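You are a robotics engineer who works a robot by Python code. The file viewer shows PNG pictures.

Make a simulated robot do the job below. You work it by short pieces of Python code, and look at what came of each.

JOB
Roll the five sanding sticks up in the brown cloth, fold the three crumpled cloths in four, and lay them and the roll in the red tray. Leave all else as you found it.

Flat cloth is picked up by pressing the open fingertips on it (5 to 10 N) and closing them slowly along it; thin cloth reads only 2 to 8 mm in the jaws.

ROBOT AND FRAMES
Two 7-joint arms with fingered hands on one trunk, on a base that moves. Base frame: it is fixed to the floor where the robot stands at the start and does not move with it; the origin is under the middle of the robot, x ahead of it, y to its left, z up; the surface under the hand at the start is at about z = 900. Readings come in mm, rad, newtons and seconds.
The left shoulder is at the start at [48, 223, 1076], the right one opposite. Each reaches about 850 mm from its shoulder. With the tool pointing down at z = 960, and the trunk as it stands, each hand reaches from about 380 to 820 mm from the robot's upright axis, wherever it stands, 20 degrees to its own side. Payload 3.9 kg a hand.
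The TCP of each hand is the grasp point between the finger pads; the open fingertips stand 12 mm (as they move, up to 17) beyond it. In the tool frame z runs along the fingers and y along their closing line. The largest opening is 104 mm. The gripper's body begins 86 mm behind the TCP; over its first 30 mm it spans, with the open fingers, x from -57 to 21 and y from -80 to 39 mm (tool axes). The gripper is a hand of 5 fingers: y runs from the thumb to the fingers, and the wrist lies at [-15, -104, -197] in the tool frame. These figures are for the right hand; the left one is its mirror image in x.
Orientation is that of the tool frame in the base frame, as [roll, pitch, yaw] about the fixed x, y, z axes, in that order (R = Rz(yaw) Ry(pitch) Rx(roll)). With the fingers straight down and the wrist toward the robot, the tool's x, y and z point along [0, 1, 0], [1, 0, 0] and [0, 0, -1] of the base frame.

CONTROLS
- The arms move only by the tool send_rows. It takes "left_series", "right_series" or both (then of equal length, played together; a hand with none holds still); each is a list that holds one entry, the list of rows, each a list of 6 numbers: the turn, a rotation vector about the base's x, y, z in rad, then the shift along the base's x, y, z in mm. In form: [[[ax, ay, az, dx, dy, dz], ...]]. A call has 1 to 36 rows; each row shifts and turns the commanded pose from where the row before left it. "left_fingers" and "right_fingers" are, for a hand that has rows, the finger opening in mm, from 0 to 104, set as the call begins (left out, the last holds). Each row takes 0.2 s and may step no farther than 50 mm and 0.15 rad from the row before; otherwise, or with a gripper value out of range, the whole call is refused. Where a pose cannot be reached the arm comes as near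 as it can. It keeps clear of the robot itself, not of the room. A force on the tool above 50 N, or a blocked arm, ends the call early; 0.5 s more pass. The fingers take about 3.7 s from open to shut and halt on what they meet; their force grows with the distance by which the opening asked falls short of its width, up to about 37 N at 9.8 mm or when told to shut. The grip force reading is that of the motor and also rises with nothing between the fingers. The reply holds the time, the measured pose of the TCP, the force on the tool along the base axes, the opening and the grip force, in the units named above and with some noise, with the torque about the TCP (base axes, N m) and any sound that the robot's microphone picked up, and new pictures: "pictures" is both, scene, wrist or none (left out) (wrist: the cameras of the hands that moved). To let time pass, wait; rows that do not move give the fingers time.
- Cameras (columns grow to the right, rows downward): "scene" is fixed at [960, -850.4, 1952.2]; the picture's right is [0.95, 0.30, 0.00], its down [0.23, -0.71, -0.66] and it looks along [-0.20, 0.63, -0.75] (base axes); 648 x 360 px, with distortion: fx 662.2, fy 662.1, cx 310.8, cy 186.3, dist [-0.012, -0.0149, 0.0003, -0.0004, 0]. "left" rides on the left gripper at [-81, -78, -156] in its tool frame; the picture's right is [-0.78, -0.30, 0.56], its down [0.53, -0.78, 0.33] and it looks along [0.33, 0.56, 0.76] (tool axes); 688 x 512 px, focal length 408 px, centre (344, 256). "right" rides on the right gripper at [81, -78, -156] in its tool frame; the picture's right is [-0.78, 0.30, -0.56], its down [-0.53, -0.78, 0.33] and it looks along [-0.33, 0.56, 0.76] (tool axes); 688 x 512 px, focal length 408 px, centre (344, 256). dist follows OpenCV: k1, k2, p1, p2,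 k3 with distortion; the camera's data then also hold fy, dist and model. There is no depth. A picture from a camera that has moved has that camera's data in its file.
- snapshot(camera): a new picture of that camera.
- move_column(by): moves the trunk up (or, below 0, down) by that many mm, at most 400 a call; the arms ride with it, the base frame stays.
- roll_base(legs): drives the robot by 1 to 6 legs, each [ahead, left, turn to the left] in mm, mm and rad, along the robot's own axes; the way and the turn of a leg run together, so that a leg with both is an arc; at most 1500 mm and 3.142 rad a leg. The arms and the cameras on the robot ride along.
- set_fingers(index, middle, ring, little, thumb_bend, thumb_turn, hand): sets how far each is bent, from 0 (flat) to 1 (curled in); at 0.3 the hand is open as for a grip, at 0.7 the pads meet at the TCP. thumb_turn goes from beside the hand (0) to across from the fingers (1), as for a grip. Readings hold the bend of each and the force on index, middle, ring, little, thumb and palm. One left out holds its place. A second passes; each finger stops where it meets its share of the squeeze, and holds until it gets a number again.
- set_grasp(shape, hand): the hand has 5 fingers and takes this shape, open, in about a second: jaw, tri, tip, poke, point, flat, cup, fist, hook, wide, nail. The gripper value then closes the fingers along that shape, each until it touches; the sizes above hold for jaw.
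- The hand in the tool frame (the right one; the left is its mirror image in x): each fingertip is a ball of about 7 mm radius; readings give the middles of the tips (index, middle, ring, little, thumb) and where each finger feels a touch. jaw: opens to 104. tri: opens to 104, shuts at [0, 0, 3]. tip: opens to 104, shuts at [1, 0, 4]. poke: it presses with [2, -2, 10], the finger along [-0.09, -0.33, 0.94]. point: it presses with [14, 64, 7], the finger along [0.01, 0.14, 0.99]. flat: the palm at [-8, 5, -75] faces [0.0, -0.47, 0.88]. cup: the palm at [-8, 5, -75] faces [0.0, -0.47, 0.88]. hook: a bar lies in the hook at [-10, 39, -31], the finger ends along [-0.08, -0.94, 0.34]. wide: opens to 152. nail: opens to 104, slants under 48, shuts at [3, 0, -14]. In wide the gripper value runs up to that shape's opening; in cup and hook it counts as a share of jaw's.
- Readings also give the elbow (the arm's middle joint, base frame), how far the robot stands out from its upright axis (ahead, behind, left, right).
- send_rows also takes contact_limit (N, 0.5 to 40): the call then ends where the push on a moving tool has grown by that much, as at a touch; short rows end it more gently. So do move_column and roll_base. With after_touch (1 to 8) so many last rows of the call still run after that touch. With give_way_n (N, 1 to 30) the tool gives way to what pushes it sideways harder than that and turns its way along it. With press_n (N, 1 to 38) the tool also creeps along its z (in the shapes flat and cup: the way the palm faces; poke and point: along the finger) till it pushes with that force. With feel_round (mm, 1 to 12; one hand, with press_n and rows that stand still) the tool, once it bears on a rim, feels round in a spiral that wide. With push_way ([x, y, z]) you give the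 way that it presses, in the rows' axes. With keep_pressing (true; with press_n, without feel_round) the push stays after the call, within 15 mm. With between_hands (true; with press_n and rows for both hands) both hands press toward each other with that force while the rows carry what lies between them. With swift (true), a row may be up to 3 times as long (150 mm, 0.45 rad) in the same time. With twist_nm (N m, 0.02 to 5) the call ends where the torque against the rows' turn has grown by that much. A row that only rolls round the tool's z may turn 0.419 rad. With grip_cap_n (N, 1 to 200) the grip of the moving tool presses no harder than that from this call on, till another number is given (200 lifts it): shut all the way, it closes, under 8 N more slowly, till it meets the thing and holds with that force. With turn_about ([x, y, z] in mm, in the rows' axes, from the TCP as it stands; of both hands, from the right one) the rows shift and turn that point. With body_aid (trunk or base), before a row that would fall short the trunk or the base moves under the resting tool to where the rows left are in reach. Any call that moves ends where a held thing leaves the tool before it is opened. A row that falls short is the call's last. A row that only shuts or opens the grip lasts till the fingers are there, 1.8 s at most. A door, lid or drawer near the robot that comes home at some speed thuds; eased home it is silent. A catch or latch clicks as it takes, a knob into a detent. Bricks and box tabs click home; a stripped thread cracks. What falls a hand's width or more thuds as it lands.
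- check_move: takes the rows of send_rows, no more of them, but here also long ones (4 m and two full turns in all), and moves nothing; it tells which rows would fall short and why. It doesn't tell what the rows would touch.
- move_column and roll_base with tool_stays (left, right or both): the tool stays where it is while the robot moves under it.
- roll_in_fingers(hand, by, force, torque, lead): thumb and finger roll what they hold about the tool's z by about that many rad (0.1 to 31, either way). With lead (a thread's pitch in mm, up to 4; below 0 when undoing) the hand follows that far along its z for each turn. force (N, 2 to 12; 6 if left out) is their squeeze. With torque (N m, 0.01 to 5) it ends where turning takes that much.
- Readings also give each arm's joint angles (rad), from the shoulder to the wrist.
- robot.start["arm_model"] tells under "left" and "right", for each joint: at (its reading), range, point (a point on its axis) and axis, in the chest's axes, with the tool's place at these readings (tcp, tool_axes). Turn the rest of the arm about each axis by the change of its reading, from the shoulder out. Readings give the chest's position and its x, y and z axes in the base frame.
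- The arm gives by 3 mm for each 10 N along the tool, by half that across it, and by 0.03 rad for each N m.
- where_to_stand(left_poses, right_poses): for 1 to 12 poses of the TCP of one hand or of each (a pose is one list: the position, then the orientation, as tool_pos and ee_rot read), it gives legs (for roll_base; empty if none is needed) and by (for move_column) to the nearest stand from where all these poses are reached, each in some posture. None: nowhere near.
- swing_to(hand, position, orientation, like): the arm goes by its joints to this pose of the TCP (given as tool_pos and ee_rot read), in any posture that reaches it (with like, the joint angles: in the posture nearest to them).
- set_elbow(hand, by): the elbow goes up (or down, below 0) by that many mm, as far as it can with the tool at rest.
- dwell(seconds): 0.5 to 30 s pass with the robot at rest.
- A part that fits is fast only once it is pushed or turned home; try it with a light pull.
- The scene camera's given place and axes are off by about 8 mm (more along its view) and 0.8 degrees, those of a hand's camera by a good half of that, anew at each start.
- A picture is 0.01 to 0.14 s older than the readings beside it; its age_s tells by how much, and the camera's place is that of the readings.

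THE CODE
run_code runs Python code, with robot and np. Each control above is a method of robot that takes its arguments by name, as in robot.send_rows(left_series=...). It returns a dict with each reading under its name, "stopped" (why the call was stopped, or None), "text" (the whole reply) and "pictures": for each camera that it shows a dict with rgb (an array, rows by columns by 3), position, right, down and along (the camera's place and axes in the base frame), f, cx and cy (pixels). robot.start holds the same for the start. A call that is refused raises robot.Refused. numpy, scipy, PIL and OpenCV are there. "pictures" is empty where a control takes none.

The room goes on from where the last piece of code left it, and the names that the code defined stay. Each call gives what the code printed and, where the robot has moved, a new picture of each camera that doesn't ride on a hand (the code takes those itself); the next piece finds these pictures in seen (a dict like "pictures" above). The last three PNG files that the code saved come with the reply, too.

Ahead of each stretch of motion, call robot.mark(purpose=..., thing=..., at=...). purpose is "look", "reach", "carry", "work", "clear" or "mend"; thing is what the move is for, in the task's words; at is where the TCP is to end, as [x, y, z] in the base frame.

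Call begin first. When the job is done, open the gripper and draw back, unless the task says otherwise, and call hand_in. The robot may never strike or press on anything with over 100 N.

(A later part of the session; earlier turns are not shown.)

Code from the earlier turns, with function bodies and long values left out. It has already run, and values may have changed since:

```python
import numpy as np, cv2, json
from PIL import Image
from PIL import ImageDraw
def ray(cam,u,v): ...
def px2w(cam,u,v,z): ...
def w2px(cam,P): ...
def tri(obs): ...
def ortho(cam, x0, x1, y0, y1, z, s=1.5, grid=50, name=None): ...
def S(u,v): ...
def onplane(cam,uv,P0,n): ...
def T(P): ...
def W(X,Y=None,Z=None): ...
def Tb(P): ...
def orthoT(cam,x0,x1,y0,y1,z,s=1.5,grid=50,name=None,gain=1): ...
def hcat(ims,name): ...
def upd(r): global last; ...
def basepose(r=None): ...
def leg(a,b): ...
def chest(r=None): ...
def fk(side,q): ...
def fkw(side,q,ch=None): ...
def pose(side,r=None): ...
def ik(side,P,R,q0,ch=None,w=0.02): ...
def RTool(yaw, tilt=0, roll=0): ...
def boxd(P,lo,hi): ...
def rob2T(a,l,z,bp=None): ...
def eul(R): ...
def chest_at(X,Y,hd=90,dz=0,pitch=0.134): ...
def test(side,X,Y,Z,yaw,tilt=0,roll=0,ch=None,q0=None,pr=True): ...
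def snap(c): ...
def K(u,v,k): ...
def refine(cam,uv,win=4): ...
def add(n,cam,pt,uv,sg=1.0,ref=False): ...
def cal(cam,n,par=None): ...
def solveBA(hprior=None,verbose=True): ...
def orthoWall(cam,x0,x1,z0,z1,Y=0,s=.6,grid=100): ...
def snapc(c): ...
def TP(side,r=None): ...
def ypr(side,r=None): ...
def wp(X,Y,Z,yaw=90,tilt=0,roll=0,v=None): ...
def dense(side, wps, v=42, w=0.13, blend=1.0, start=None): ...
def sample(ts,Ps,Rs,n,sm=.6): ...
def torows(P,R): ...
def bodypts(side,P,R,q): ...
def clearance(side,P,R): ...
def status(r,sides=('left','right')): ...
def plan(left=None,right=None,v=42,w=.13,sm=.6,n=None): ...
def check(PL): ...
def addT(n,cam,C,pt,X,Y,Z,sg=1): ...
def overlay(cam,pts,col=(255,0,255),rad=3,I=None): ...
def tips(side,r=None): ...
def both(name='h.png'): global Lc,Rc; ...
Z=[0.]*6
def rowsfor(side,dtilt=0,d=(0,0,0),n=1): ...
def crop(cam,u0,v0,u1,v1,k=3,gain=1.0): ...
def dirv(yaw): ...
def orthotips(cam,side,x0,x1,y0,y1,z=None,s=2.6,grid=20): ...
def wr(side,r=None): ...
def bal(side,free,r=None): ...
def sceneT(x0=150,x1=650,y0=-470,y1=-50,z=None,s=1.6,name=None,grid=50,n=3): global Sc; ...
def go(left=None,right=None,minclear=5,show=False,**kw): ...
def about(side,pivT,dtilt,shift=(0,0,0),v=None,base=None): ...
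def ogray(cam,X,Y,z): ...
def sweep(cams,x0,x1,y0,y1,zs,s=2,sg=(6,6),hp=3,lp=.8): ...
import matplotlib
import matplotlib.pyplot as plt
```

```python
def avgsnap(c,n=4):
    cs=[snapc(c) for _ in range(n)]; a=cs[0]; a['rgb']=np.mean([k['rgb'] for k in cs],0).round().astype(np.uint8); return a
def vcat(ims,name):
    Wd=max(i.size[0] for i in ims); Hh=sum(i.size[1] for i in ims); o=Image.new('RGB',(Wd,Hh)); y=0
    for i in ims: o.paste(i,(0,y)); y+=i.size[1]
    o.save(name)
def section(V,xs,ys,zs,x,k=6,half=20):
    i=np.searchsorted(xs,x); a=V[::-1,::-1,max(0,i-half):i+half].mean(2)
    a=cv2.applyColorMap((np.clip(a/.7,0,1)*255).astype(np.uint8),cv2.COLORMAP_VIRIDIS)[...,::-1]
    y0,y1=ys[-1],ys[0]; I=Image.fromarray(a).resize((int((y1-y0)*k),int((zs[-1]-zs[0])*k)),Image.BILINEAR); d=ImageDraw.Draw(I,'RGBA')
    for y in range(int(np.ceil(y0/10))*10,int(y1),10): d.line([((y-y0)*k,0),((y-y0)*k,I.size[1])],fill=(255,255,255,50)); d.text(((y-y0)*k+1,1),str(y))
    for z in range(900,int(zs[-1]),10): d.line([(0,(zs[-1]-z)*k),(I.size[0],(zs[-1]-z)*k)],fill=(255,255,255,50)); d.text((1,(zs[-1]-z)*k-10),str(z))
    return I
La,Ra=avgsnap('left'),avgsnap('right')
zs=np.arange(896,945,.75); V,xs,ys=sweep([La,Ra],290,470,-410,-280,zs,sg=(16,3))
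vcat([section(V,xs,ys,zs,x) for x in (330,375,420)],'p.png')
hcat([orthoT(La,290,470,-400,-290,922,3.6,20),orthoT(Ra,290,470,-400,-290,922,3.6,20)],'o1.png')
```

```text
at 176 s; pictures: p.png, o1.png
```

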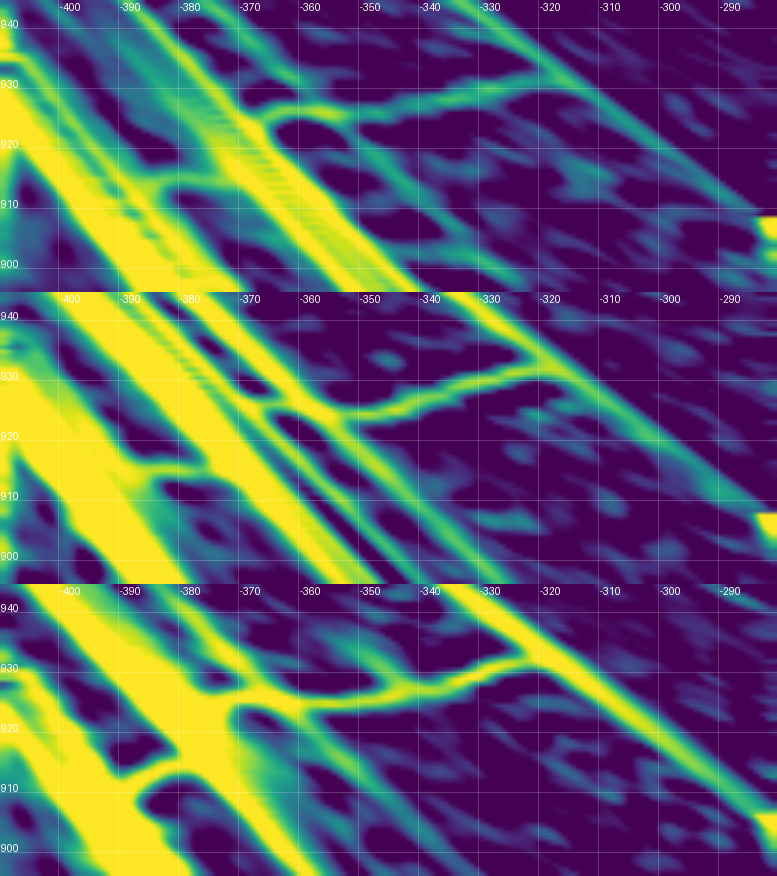

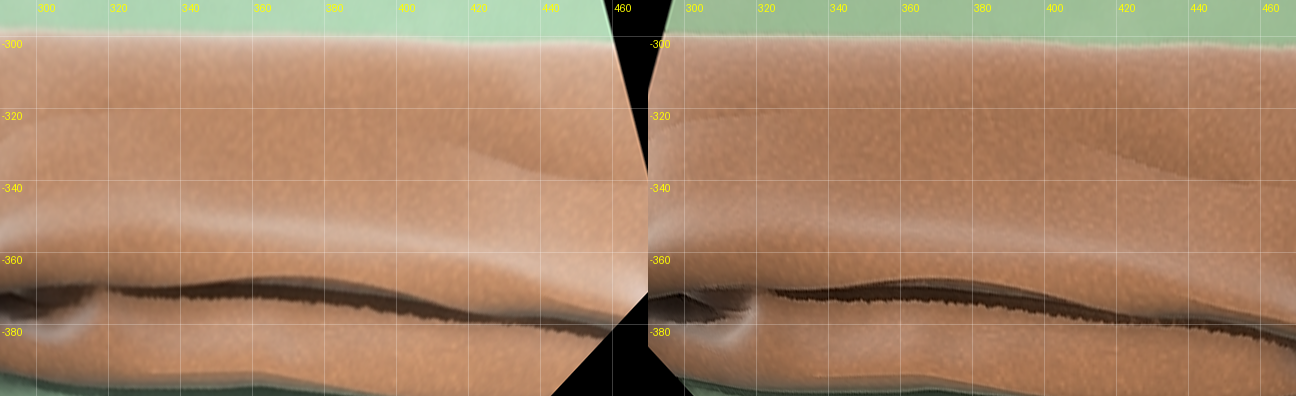

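```python
robot.mark(purpose='reach',thing='end of the brown cloth',at=W(308,-316,943).tolist())
Lw=[wp(285,-370,958,68,5),wp(308,-316,950,58,0,v=30),wp(308,-316,942.5,58,0,v=8)]
Rw=[wp(470,-378,960,112,5),wp(445,-324,950,121,0,v=30),wp(445,-324,941,121,0,v=8)]
go(left=Lw,right=Rw,dry=True)
r=go(left=Lw,right=Rw,lf=0,rf=0,sm=.4)
robot.mark(purpose='work',thing='end of the brown cloth',at=W(306,-405,914).tolist())
Lw=[wp(308,-330,938,58,0,v=9),wp(308,-350,930,58,0,v=9),wp(307,-385,928,58,0,v=9),wp(306,-403,917,58,0,v=7)]
Rw=[wp(445,-338,936,121,0,v=9),wp(445,-358,929,121,0,v=9),wp(446,-392,927.5,121,0,v=9),wp(447,-410,917,121,0,v=7)]
r=go(left=Lw,right=Rw,sm=.4)
both(); sceneT(name='s.png')
```

```text
left rows 8 near {} ikerr 0.0 q [ 2.11  0.44 -1.88  1.78 -1.74  0.92 -2.22]
right rows 8 near {} ikerr 0.0 q [ 1.72  0.86 -1.38  1.93 -1.83  1.2  -2.58]
hands apart (17, 'cam', 'cam', 6)
every row is in reach
left fingertips at the last pose, as now bent (base frame): [[635.0, -112.0, 938.0], [622.0, -100.0, 938.0], [593.0, -107.0, 997.0], [584.0, -101.0, 1004.0], [603.0, -133.0, 939.0]]
right fingertips at the last pose, as now bent (base frame): [[735.0, -139.0, 937.0], [751.0, -133.0, 937.0], [775.0, -151.0, 996.0], [787.0, -147.0, 1003.0], [756.0, -170.0, 938.0]]
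left T [ 307.8 -315.6  942.4] ypr [58.   0.3  0.4] F [-0.8, 0.2, -0.4] w 0.0 g 19.6 ff [0.0, 0.0, 0.1, 0.1, 0.1, 0.0]
right T [ 446.  -324.2  940.2] ypr [121.1   0.2   0. ] F [-0.3, -0.2, -0.1] w 0.0 g 19.5 ff [0.0, 0.1, 0.0, 0.0, 0.0, 0.0]
t 178.9 stopped None ["left joints allow a turn about the tool's z of: [0.349, -2.618]", "right joints allow a turn about the tool's z of: [5.934, -0.175]"]
left T [ 305.5 -403.5  917. ] ypr [58.  -0.1 -0.4] F [-0.8, 0.1, -0.5] w 0.0 g 20.2 ff [0.0, 0.0, 0.0, 0.0, 0.0, 0.0]
right T [ 446.8 -409.9  916.8] ypr [121.1   0.2   0. ] F [0.0, -0.1, 0.4] w 0.0 g 3.1 ff [0.0, 0.0, 0.1, 0.0, 0.0, 0.1]
t 182.5 stopped None ["left joints allow a turn about the tool's z of: [0.524, -5.76]", "right joints allow a turn about the tool's z of: [5.76, -0.349]"]
at 184 s; pictures: scene, h.png, s.png
```

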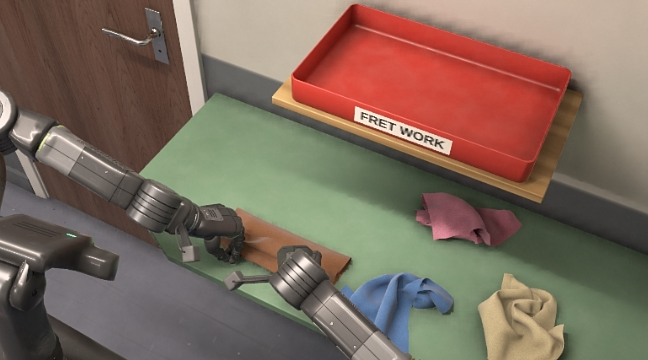

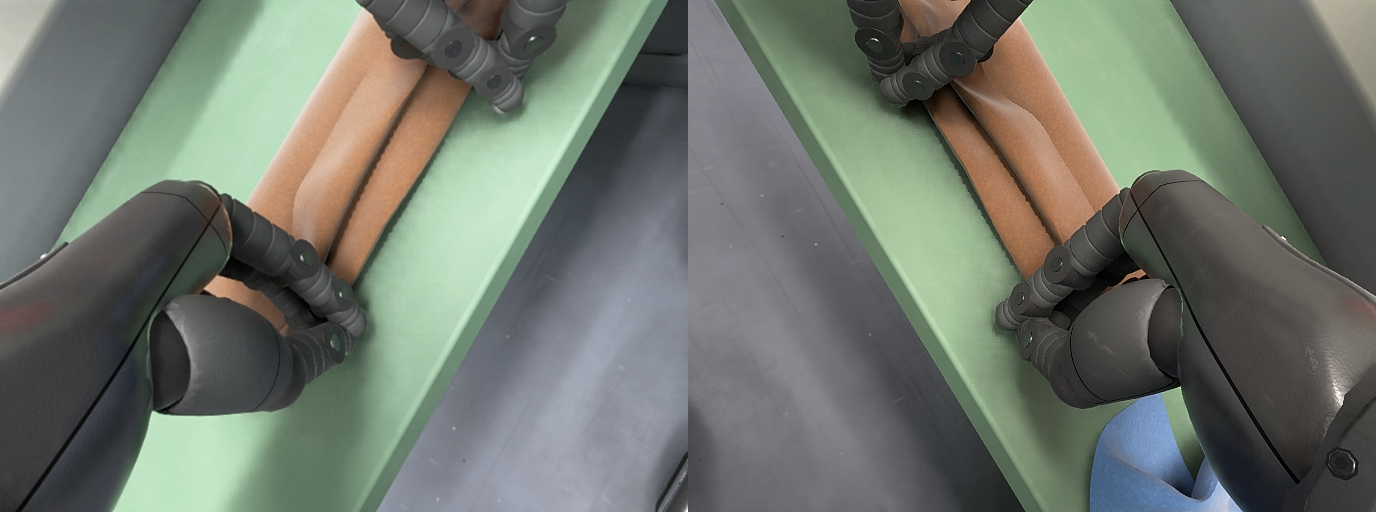

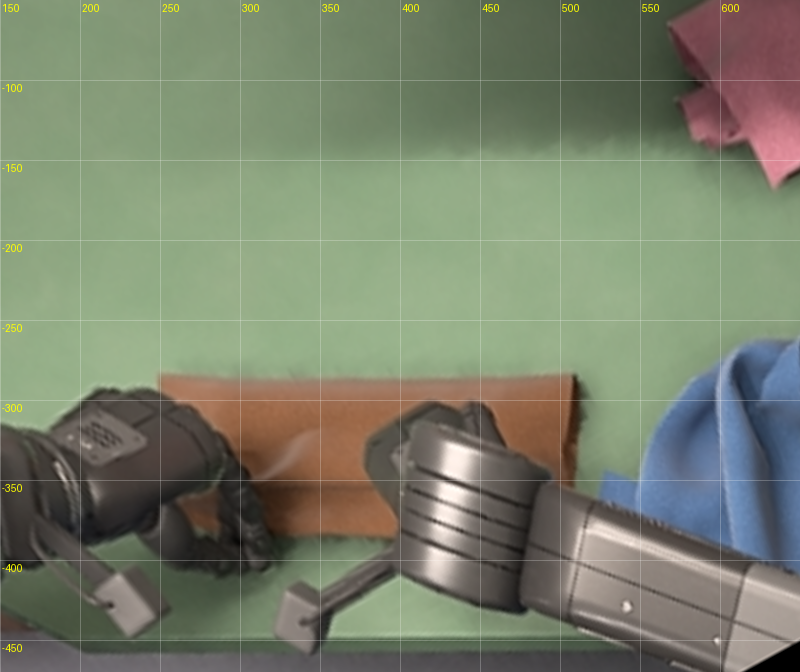

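```python
La,Ra=avgsnap('left'),avgsnap('right')
zs=np.arange(896,945,.75); V,xs,ys=sweep([La,Ra],320,440,-410,-280,zs,sg=(10,3))
vcat([section(V,xs,ys,zs,x,half=10) for x in (350,400)],'p.png')
sceneT(230,530,-410,-280,925,3,'s.png',20)
```

```text
at 184 s; pictures: p.png, s.png
```

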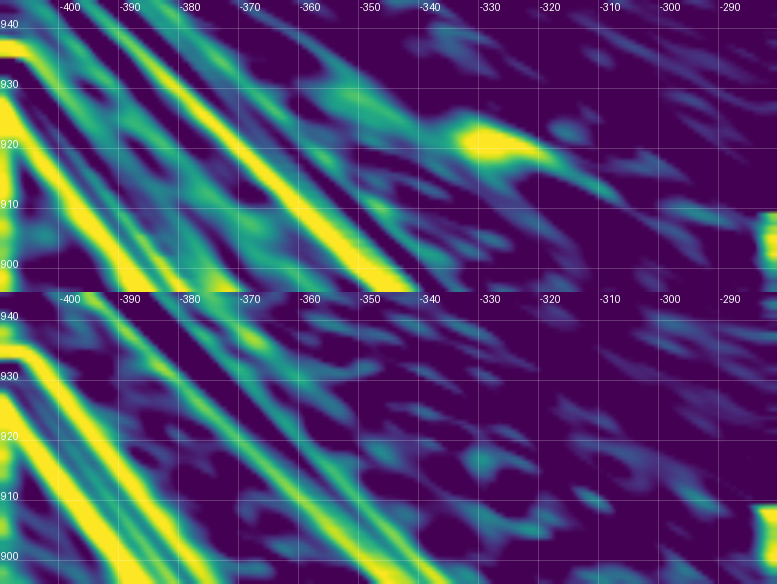

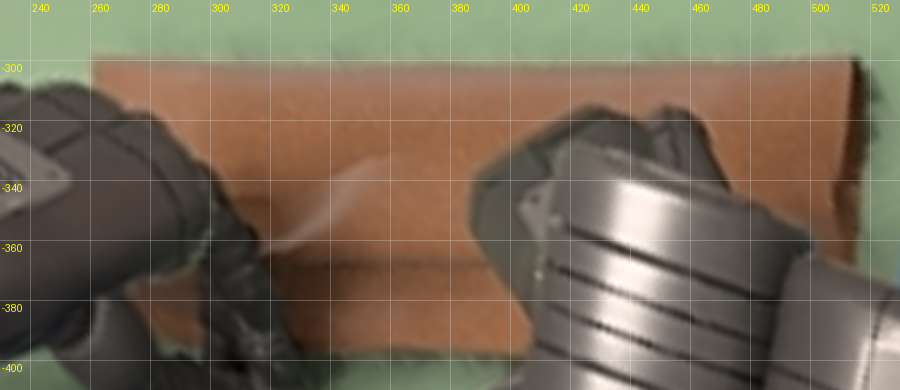

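```python
robot.mark(purpose='mend',thing='end of the brown cloth',at=W(300,-356,926).tolist())
Lw=[wp(304,-403,942,60,0,v=14),wp(300,-357,945,64,-5,v=20)]
Rw=[wp(450,-410,942,119,0,v=14),wp(462,-362,945,116,-5,v=20)]
r=go(left=Lw,right=Rw,lf=28,rf=28,sm=.4)
both()
hcat([orthotips(Lc,'left',240,400,-410,-290,922,4),orthotips(Rc,'right',360,520,-410,-290,922,4)],'o1.png')
```

```text
left T [ 299.7 -357.6  945.4] ypr [64.  -5.1 -0.1] F [-0.5, 0.3, -0.8] w 26.4 g 0.1 ff [0.0, 0.0, 0.0, 0.1, 0.1, 0.0]
right T [ 461.7 -362.2  945.8] ypr [116.1  -5.1   0. ] F [0.2, -0.3, 0.1] w 28.6 g 0.0 ff [0.0, 0.0, 0.1, 0.0, 0.1, 0.0]
t 185.9 stopped None ["left joints allow a turn about the tool's z of: [0.524, -2.618]", "right joints allow a turn about the tool's z of: [5.76, -0.349]"]
at 186 s; pictures: scene, h.png, o1.png
```

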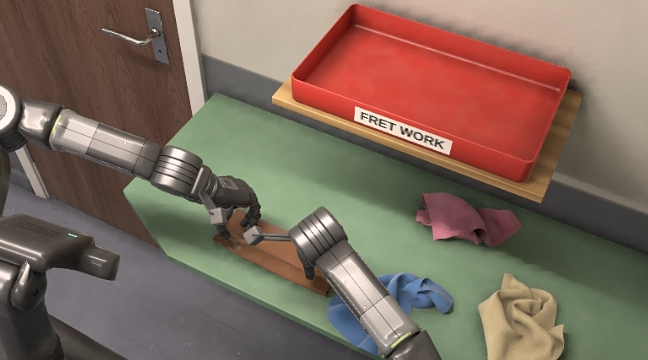

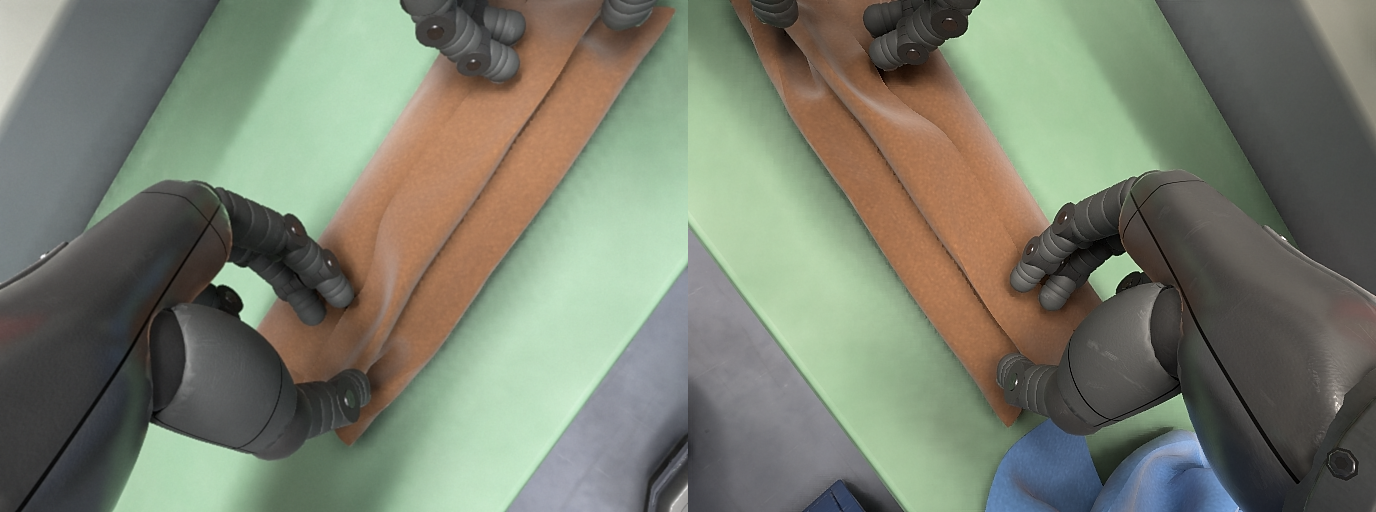

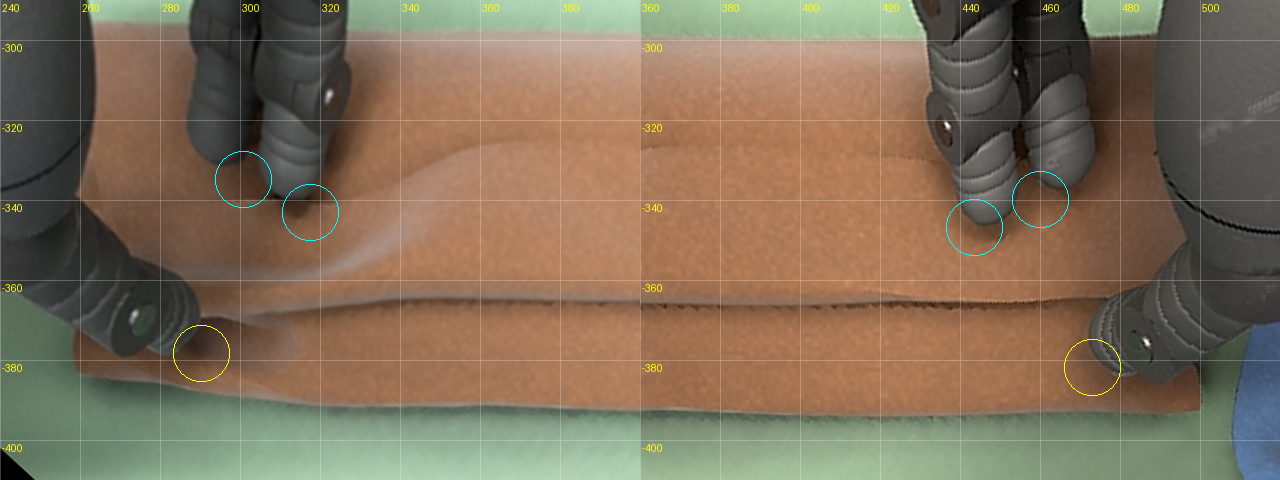

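```python
r=go(left=[wp(300,-358,925.5,64,-4)],right=[wp(459,-357,925.5,116,-4)],v=6,sm=.3,contact_limit=2.5)
robot.mark(purpose='work',thing='end of the brown cloth',at=W(300,-358,925).tolist())
r=upd(robot.send_rows(left_series=[[Z]*2],right_series=[[Z]*2],left_fingers=0,right_fingers=0,grip_cap_n=15)); status(r)
print(r['left_fingertips'],r['right_fingertips'])
both()
```

```text
left T [ 300.8 -356.5  931.8] ypr [63.9 -4.2  0.3] F [-0.6, 0.1, -0.3] w 26.8 g 0.1 ff [0.0, 0.0, 0.0, 0.0, 0.0, 0.1]
right T [ 459.1 -358.1  930.4] ypr [ 1.161e+02 -4.400e+00  1.000e-01] F [-0.3, -0.1, 0.1] w 26.8 g 0.0 ff [0.0, 0.0, 0.1, 0.0, 0.0, 0.0]
t 187.6 stopped stopped in row 5 (right hand): the force on the tool changed by as much as was asked; the commanded pose now lies on the row's line, as far along as the tool got ["left joints allow a turn about the tool's z of: [0.524, -5.76]", "right joints allow a turn about the tool's z of: [5.76, -0.349]", "stopped in row 5 (right hand): the force on the tool changed by as much as was asked; the commanded pose now lies on the row's line, as far along as the tool got"]
left T [ 300.8 -356.9  932. ] ypr [64.  -4.3  0.3] F [-0.9, 0.3, -0.3] w 0.0 g 15.4 ff [0.1, 0.1, 0.0, 0.1, 0.1, 0.1]
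right T [ 459.3 -358.4  930.7] ypr [ 1.161e+02 -4.400e+00  1.000e-01] F [0.2, -0.2, 0.1] w 0.0 g 14.6 ff [0.0, 0.0, 0.0, 0.0, 0.0, 0.0]
t 193.2 stopped None ["left joints allow a turn about the tool's z of: [0.524, -5.76]", "right joints allow a turn about the tool's z of: [5.76, -0.349]"]
[[-10.0, 0.9, 4.1], [7.6, -2.0, 3.3], [25.6, -4.6, -65.4], [37.0, -6.0, -69.5], [0.0, -2.6, 3.8]] [[8.5, 0.8, 3.2], [-8.1, -0.1, 4.0], [-24.5, -4.4, -65.7], [-37.3, -6.2, -71.4], [1.0, -2.9, 4.1]]
at 194 s; pictures: scene, h.png
```

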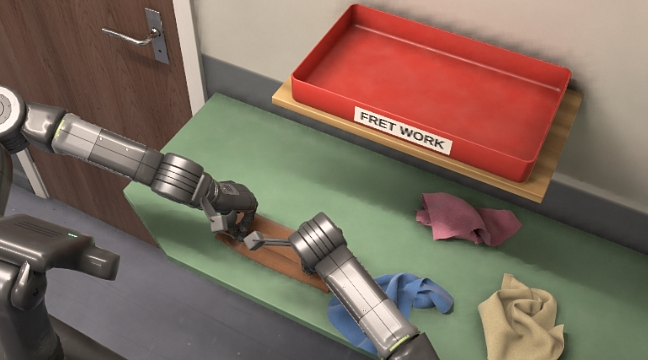

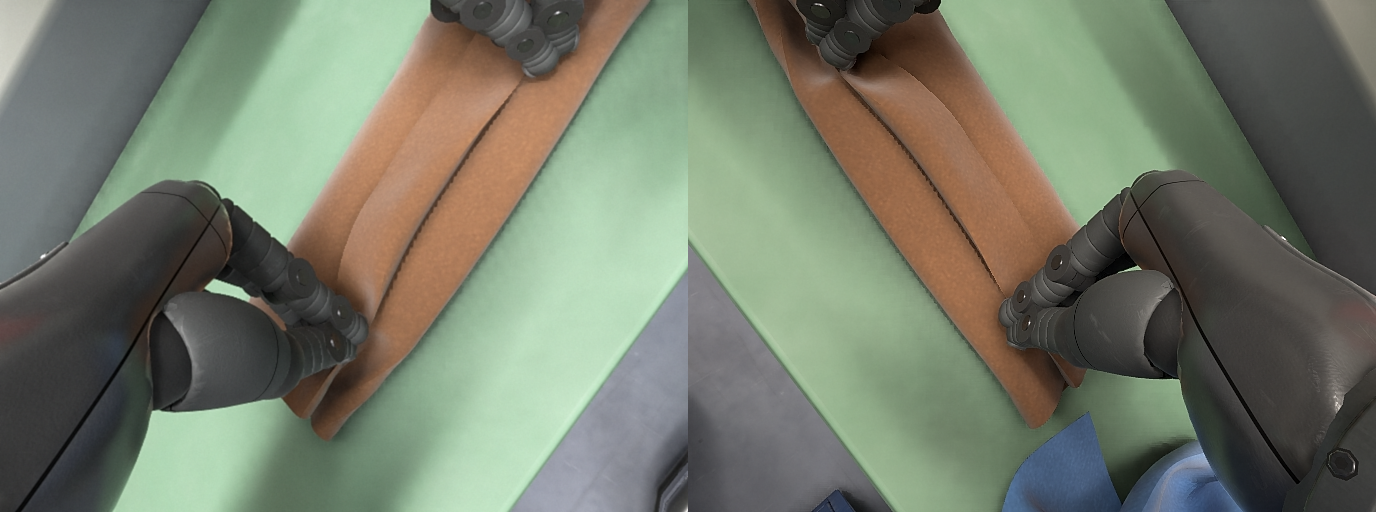

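```python
hcat([crop(Lc,250,200,470,450,3,1.3),crop(Rc,220,200,440,450,3,1.3)],'z.png')
hcat([crop(Rc,60,0,260,150,3.4,1.3),crop(Lc,430,0,630,150,3.4,1.3)],'z2.png')
La,Ra=avgsnap('left'),avgsnap('right')
zs=np.arange(896,945,.75); V,xs,ys=sweep([La,Ra],320,440,-410,-280,zs,sg=(10,3))
vcat([section(V,xs,ys,zs,x,half=20) for x in (355,400)],'p.png')
```

```text
at 199 s; pictures: z.png, z2.png, p.png
```

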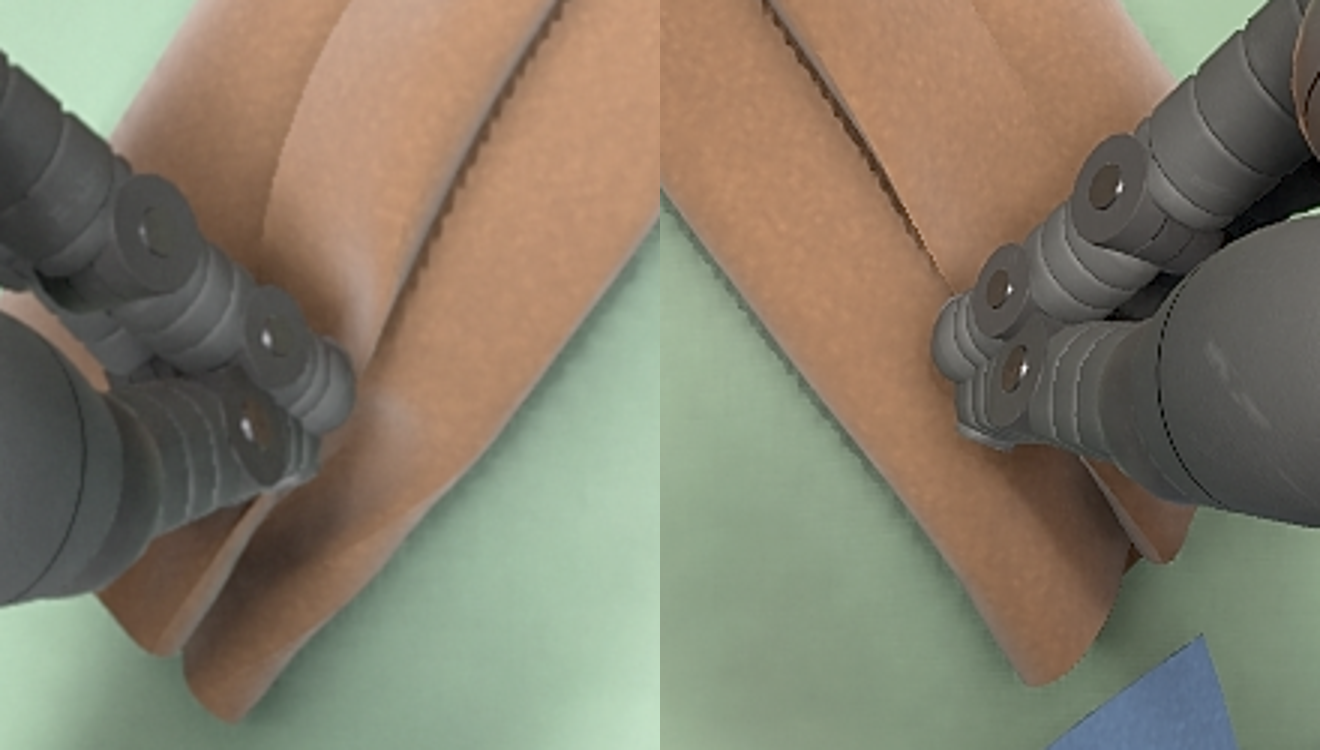

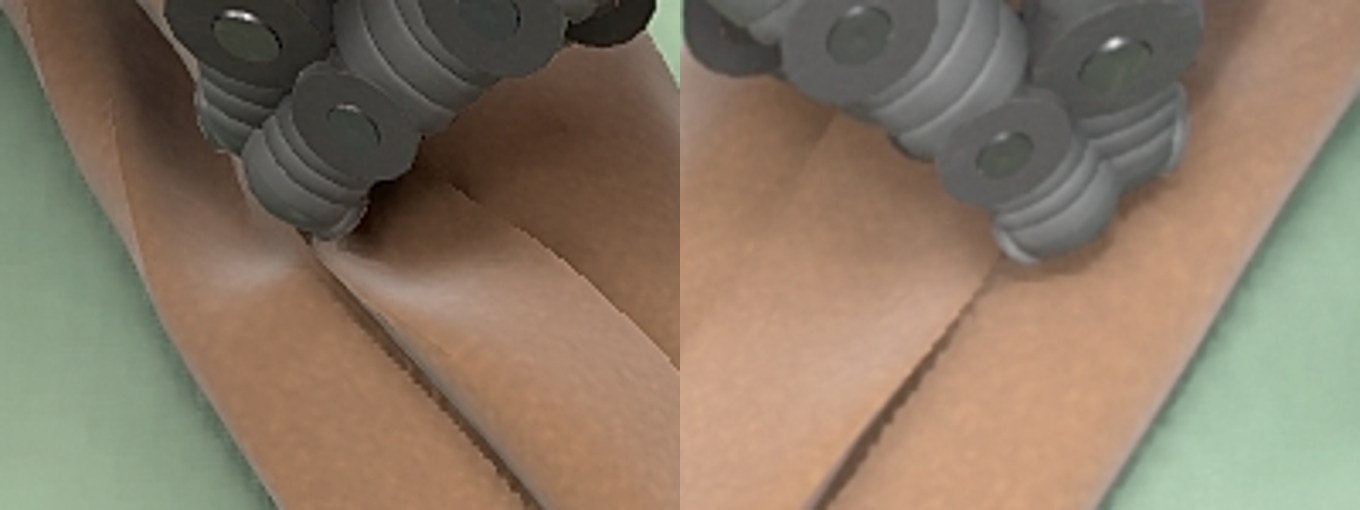

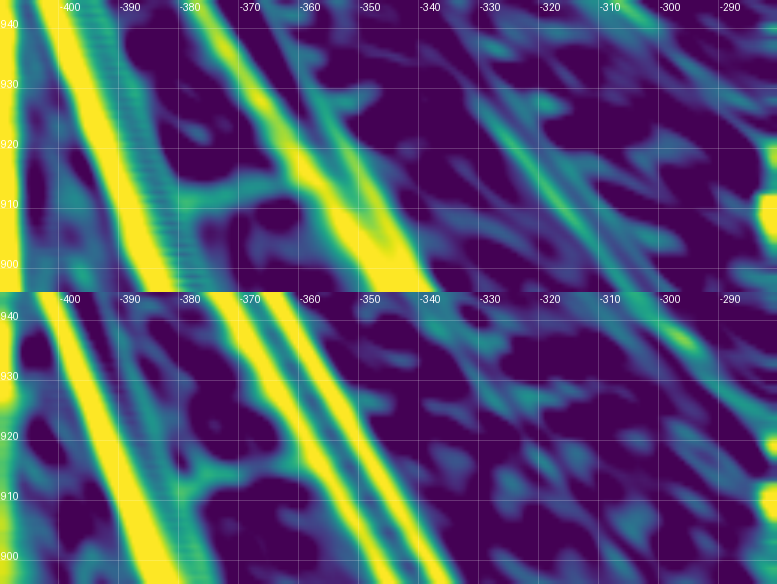

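```python
robot.mark(purpose='mend',thing='end of the brown cloth',at=W(268,-348,914).tolist())
Lw=[wp(300,-357,938,64,-3,v=3),wp(285,-352,948,74,0,v=8),wp(268,-348,944,83,0,v=8)]
Rw=[wp(459,-358,938,116,-3,v=3),wp(475,-353,948,106,0,v=8),wp(490,-350,944,97,0,v=8)]
r=go(left=Lw,right=Rw,lf=42,rf=42,sm=.4)
both()
hcat([orthotips(Lc,'left',230,390,-410,-280,918,4),orthotips(Rc,'right',370,530,-410,-280,918,4)],'o1.png')
```

```text
left T [ 267.7 -347.6  943.4] ypr [82.9  0.5 -0.2] F [-0.7, 0.3, -0.7] w 41.9 g 0.0 ff [0.0, 0.1, 0.0, 0.0, 0.1, 0.0]
right T [ 490.4 -350.2  943.9] ypr [96.7  0.1 -0. ] F [0.2, -0.3, 0.0] w 43.0 g 0.0 ff [0.0, 0.1, 0.0, 0.0, 0.0, 0.0]
t 202.0 stopped None ["left joints allow a turn about the tool's z of: [0.873, -5.411]", "right joints allow a turn about the tool's z of: [5.585, -0.524]"]
at 202 s; pictures: scene, h.png, o1.png
```

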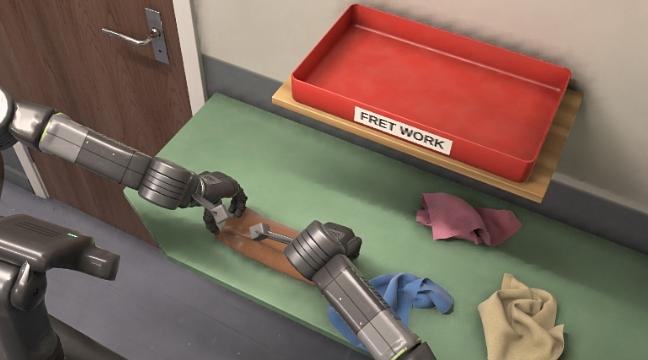

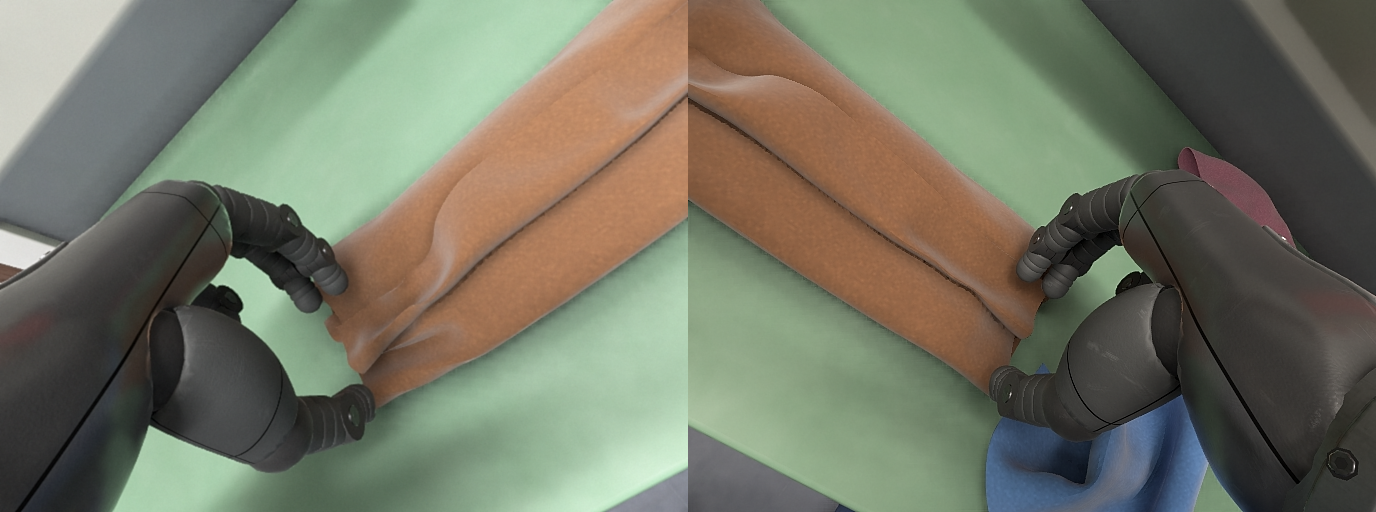

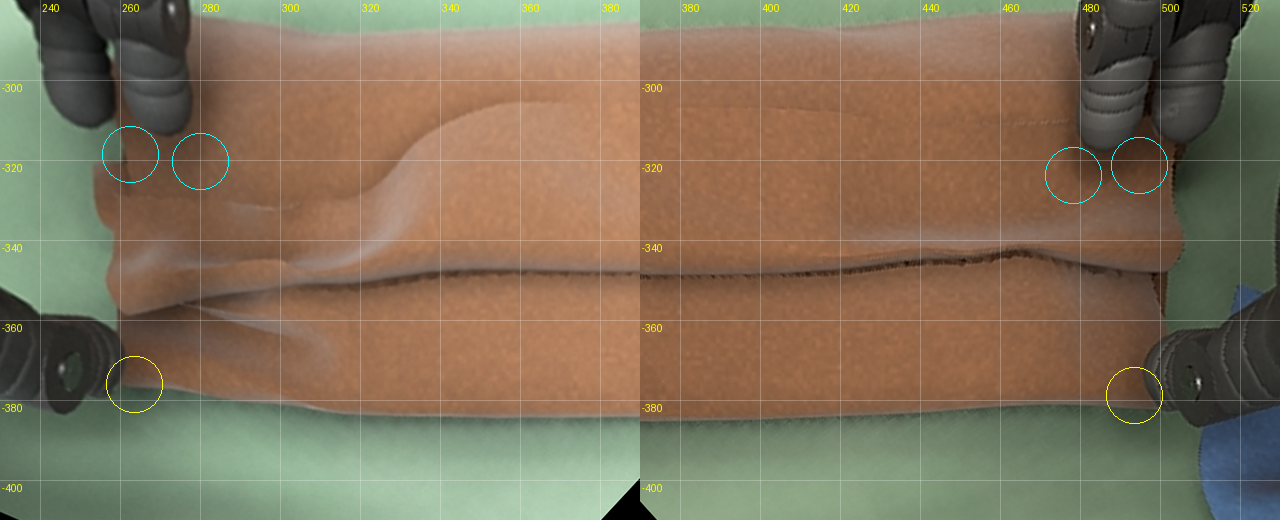

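```python
r=go(left=[wp(274,-340,935,84,0,v=12),wp(274,-340,916,84,0,v=9)],right=[wp(489,-344,935,96,0,v=12),wp(489,-344,916,96,0,v=9)],sm=.3)
free={s:wr(s) for s in ('left','right')}
robot.mark(purpose='work',thing='end of the brown cloth',at=W(272,-360,913).tolist())
r=upd(robot.send_rows(left_series=[[Z]*3],right_series=[[Z]*3],press_n=5)); status(r); print([bal(s,free) for s in ('left','right')])
both('z.png')
dl=np.r_[-dirv(84)*20,0]; dr=np.r_[-dirv(96)*20,0]
r=upd(robot.send_rows(left_series=[rowsfor('left',0,dl,8)+[Z]*2],right_series=[rowsfor('right',0,dr,8)+[Z]*2],press_n=5,left_fingers=0,right_fingers=0,grip_cap_n=20)); status(r)
print(r['left_fingertips'],r['right_fingertips'])
both(); sceneT(name='s.png',n=1)
```

```text
left T [ 273.8 -340.8  916.7] ypr [83.9  0.1  0.2] F [-1.5, 0.7, 0.2] w 41.9 g 0.0 ff [0.0, 0.0, 0.0, 0.0, 0.0, 0.1]
right T [ 489.2 -343.7  916.1] ypr [96.1  0.2  0. ] F [1.3, -0.6, 1.3] w 41.9 g 0.0 ff [0.0, 0.0, 0.0, 0.0, 0.0, 0.0]
t 203.4 stopped None ["left joints allow a turn about the tool's z of: [0.873, -5.411]", "right joints allow a turn about the tool's z of: [5.585, -0.524]"]
left T [ 273.8 -340.5  913. ] ypr [83.9  0.1  0.2] F [-1.1, 1.0, 2.9] w 41.2 g 0.1 ff [0.0, 0.1, 0.1, 0.0, 0.0, 0.1]
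right T [ 489.3 -344.1  914. ] ypr [96.2  0.3  0.1] F [0.8, -0.7, 2.4] w 43.5 g 0.0 ff [0.1, 0.0, 0.0, 0.0, 0.0, 0.0]
t 204.5 stopped None ["left joints allow a turn about the tool's z of: [0.873, -5.411]", "right joints allow a turn about the tool's z of: [5.411, -0.524]"]
[{'Fz': np.float64(2.7), 'y_cop': np.float64(-34.1), 'x_cop': np.float64(-2.6), 'Fy': np.float64(0.4)}, {'Fz': np.float64(1.1), 'y_cop': np.float64(19.6), 'x_cop': np.float64(-16.7), 'Fy': np.float64(-0.1)}]
left T [ 273.1 -360.2  913.5] ypr [83.8  0.2  0.1] F [-0.1, 1.0, 4.9] w 0.0 g 19.7 ff [0.1, 0.0, 0.0, 0.0, 0.1, 0.0]
right T [ 490.4 -363.7  913.8] ypr [96.2  0.4  0. ] F [0.5, 0.4, 5.2] w 0.0 g 19.8 ff [0.0, 0.1, 0.0, 0.1, 0.0, 0.0]
t 207.0 stopped None ["left joints allow a turn about the tool's z of: [0.873, -5.411]", "right joints allow a turn about the tool's z of: [5.411, -0.698]"]
[[-8.9, 2.1, 4.2], [7.9, 2.0, 5.1], [24.9, -8.4, -60.5], [36.6, -7.6, -66.1], [-1.8, -10.3, 3.8]] [[11.2, 3.0, 3.8], [-6.4, 4.3, 4.0], [-24.5, -7.5, -56.8], [-36.1, -8.3, -64.4], [0.8, -10.7, 4.0]]
at 207 s; pictures: scene, z.png, h.png, s.png
```

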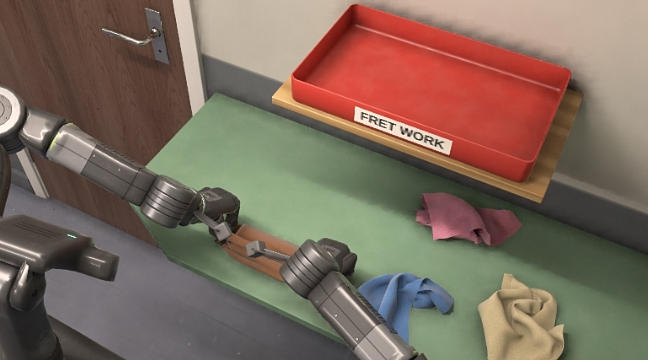

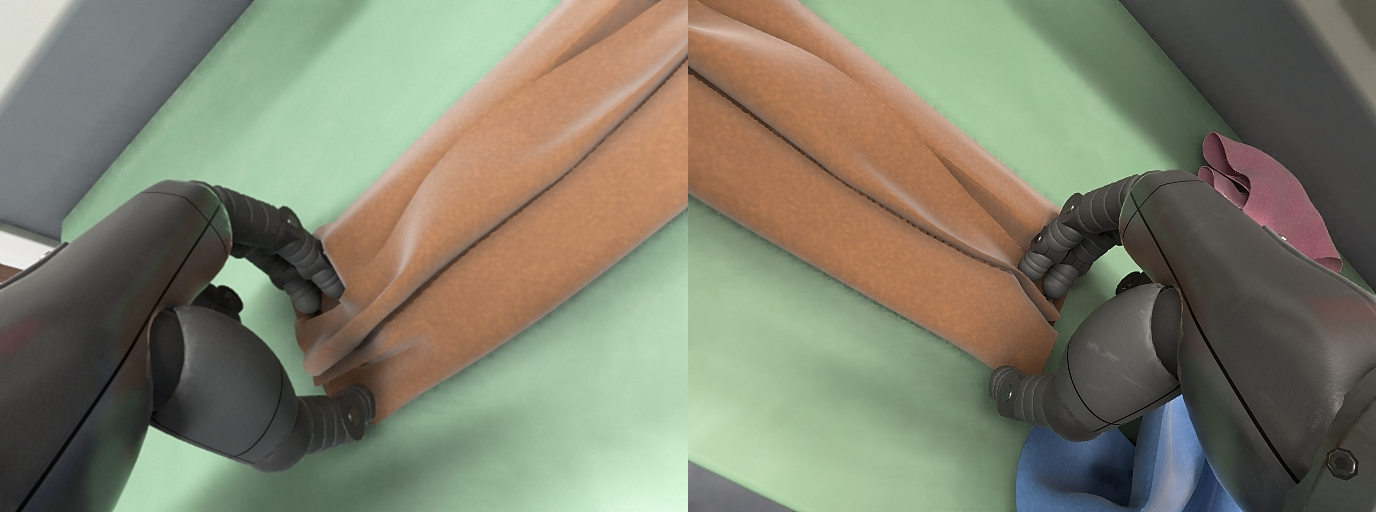

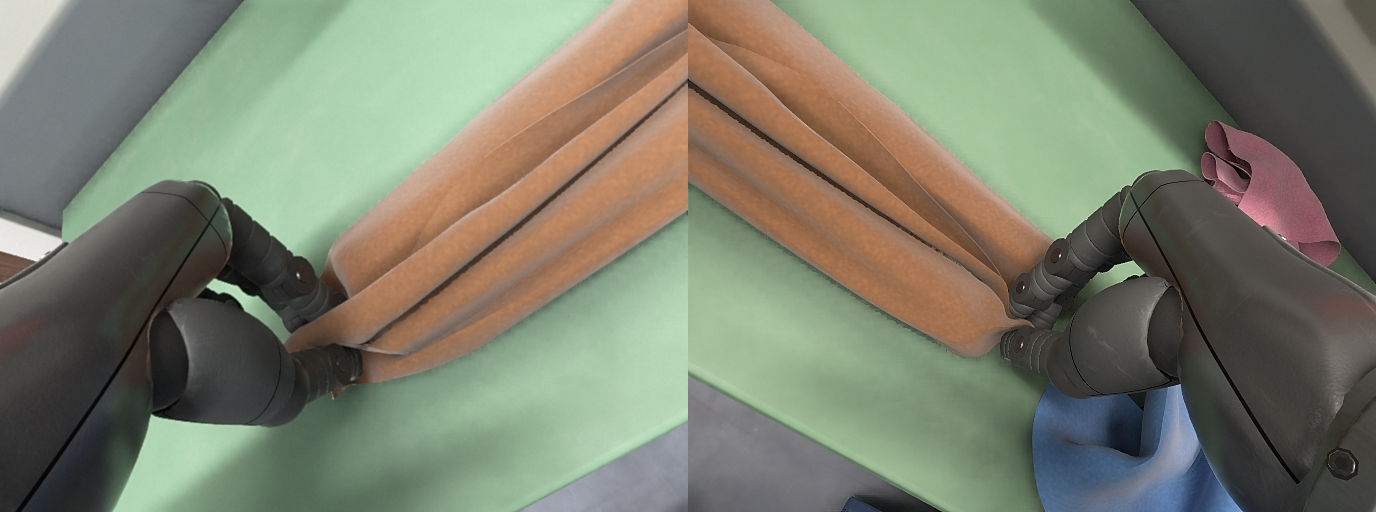

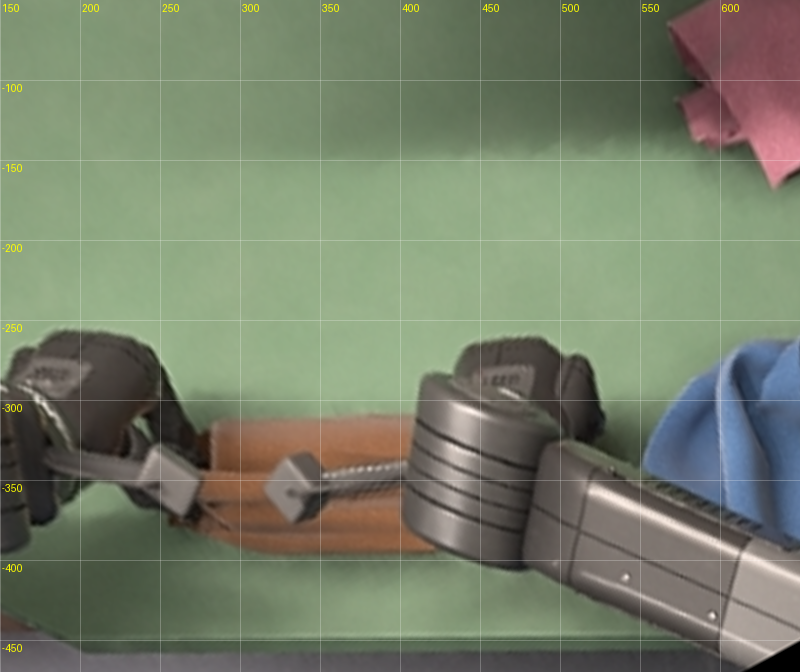

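```python
r=go(left=[wp(275,-358,948,84,0)],right=[wp(488,-361,948,96,0)],v=8,sm=.3)
both(); crop(snapc('scene'),200,195,370,300,6).save('s.png')
```

```text
left T [ 274.  -358.7  945.7] ypr [84.2 -0.3  0.1] F [-1.0, 0.5, -0.5] w 0.0 g 20.0 ff [0.1, 0.0, 0.0, 0.0, 0.0, 0.0]
right T [ 488.6 -361.1  946.2] ypr [95.7 -0.3 -0.1] F [0.0, 0.2, -0.3] w 0.0 g 20.0 ff [0.0, 0.1, 0.1, 0.1, 0.1, 0.0]
t 209.0 stopped None ["left joints allow a turn about the tool's z of: [0.873, -5.236]", "right joints allow a turn about the tool's z of: [5.411, -0.698]"]
at 209 s; pictures: scene, h.png, s.png
```

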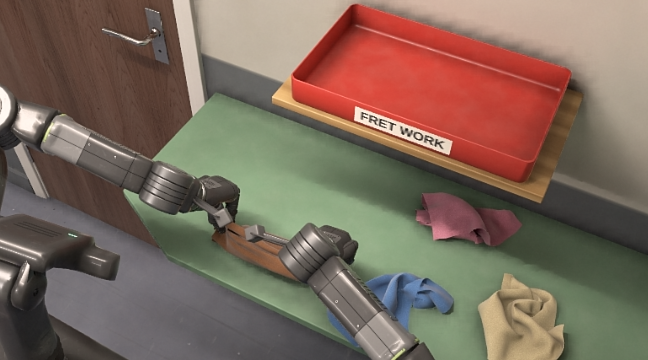

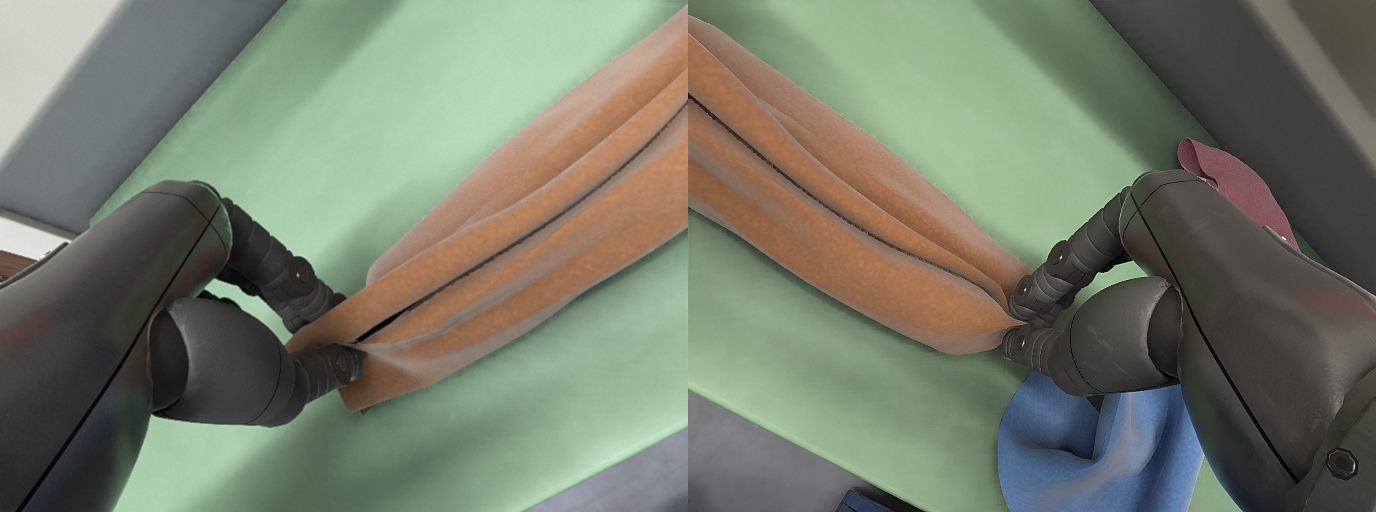

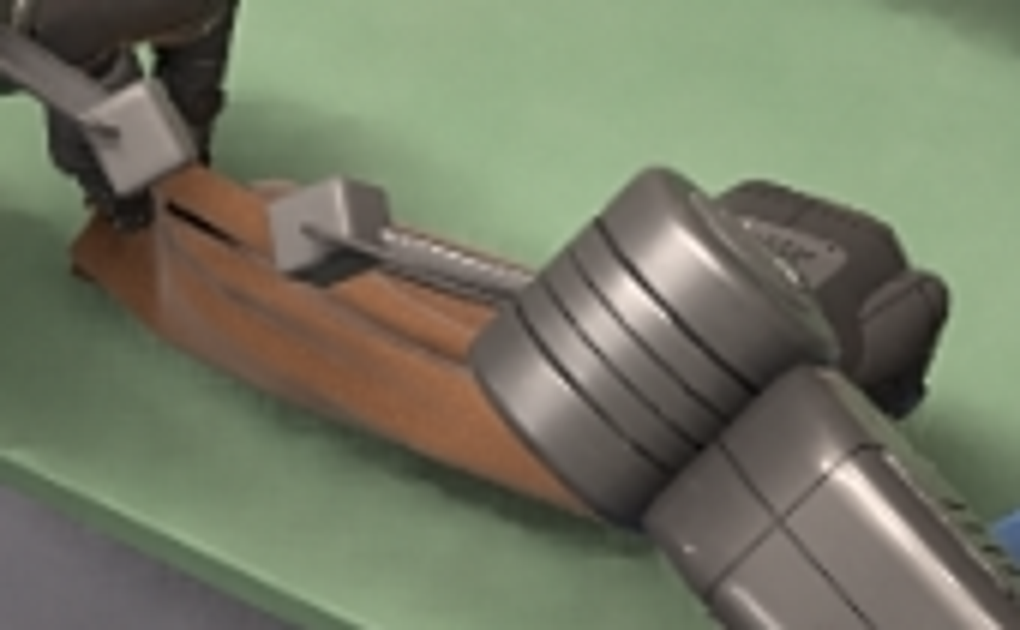

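```python
robot.mark(purpose='mend',thing='brown cloth with the sticks',at=W(275,-305,930).tolist())
r=go(left=[wp(275,-320,948,84,0),wp(276,-305,934,84,0,v=9)],right=[wp(487,-322,942,96,0),wp(486,-307,922,96,0,v=9)],v=12,sm=.4)
r=go(left=[wp(276,-305,936,84,0,v=.6),wp(270,-305,965,80,3,v=10)],right=[wp(486,-307,924,96,0,v=.6),wp(492,-307,965,100,3,v=10)],lf=26,rf=26,sm=.3)
both(); sceneT(name='s.png',n=1)
```

```text
left T [ 276.6 -304.5  933.9] ypr [84.2  0.2  0.1] F [-1.2, 0.4, -0.2] w 0.0 g 20.0 ff [0.1, 0.1, 0.0, 0.0, 0.0, 0.0]
right T [ 486.4 -307.1  922.1] ypr [96.2  0.   0.1] F [0.1, -0.6, 0.7] w 0.0 g 20.1 ff [0.0, 0.0, 0.0, 0.0, 0.1, 0.0]
t 211.1 stopped None ["left joints allow a turn about the tool's z of: [0.873, -2.269]", "right joints allow a turn about the tool's z of: [5.585, -0.524]"]
left T [ 269.5 -304.6  964.6] ypr [80.1  2.6 -0.2] F [-1.0, 0.6, -0.4] w 26.6 g 0.1 ff [0.0, 0.0, 0.0, 0.0, 0.0, 0.0]
right T [ 492.5 -306.8  964.5] ypr [99.9  3.2 -0.1] F [0.1, 0.0, 0.1] w 27.1 g 0.0 ff [0.1, 0.0, 0.0, 0.0, 0.0, 0.1]
t 214.2 stopped None ["left joints allow a turn about the tool's z of: [0.698, -2.618]", "right joints allow a turn about the tool's z of: [5.585, -0.524]"]
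at 214 s; pictures: scene, h.png, s.png
```

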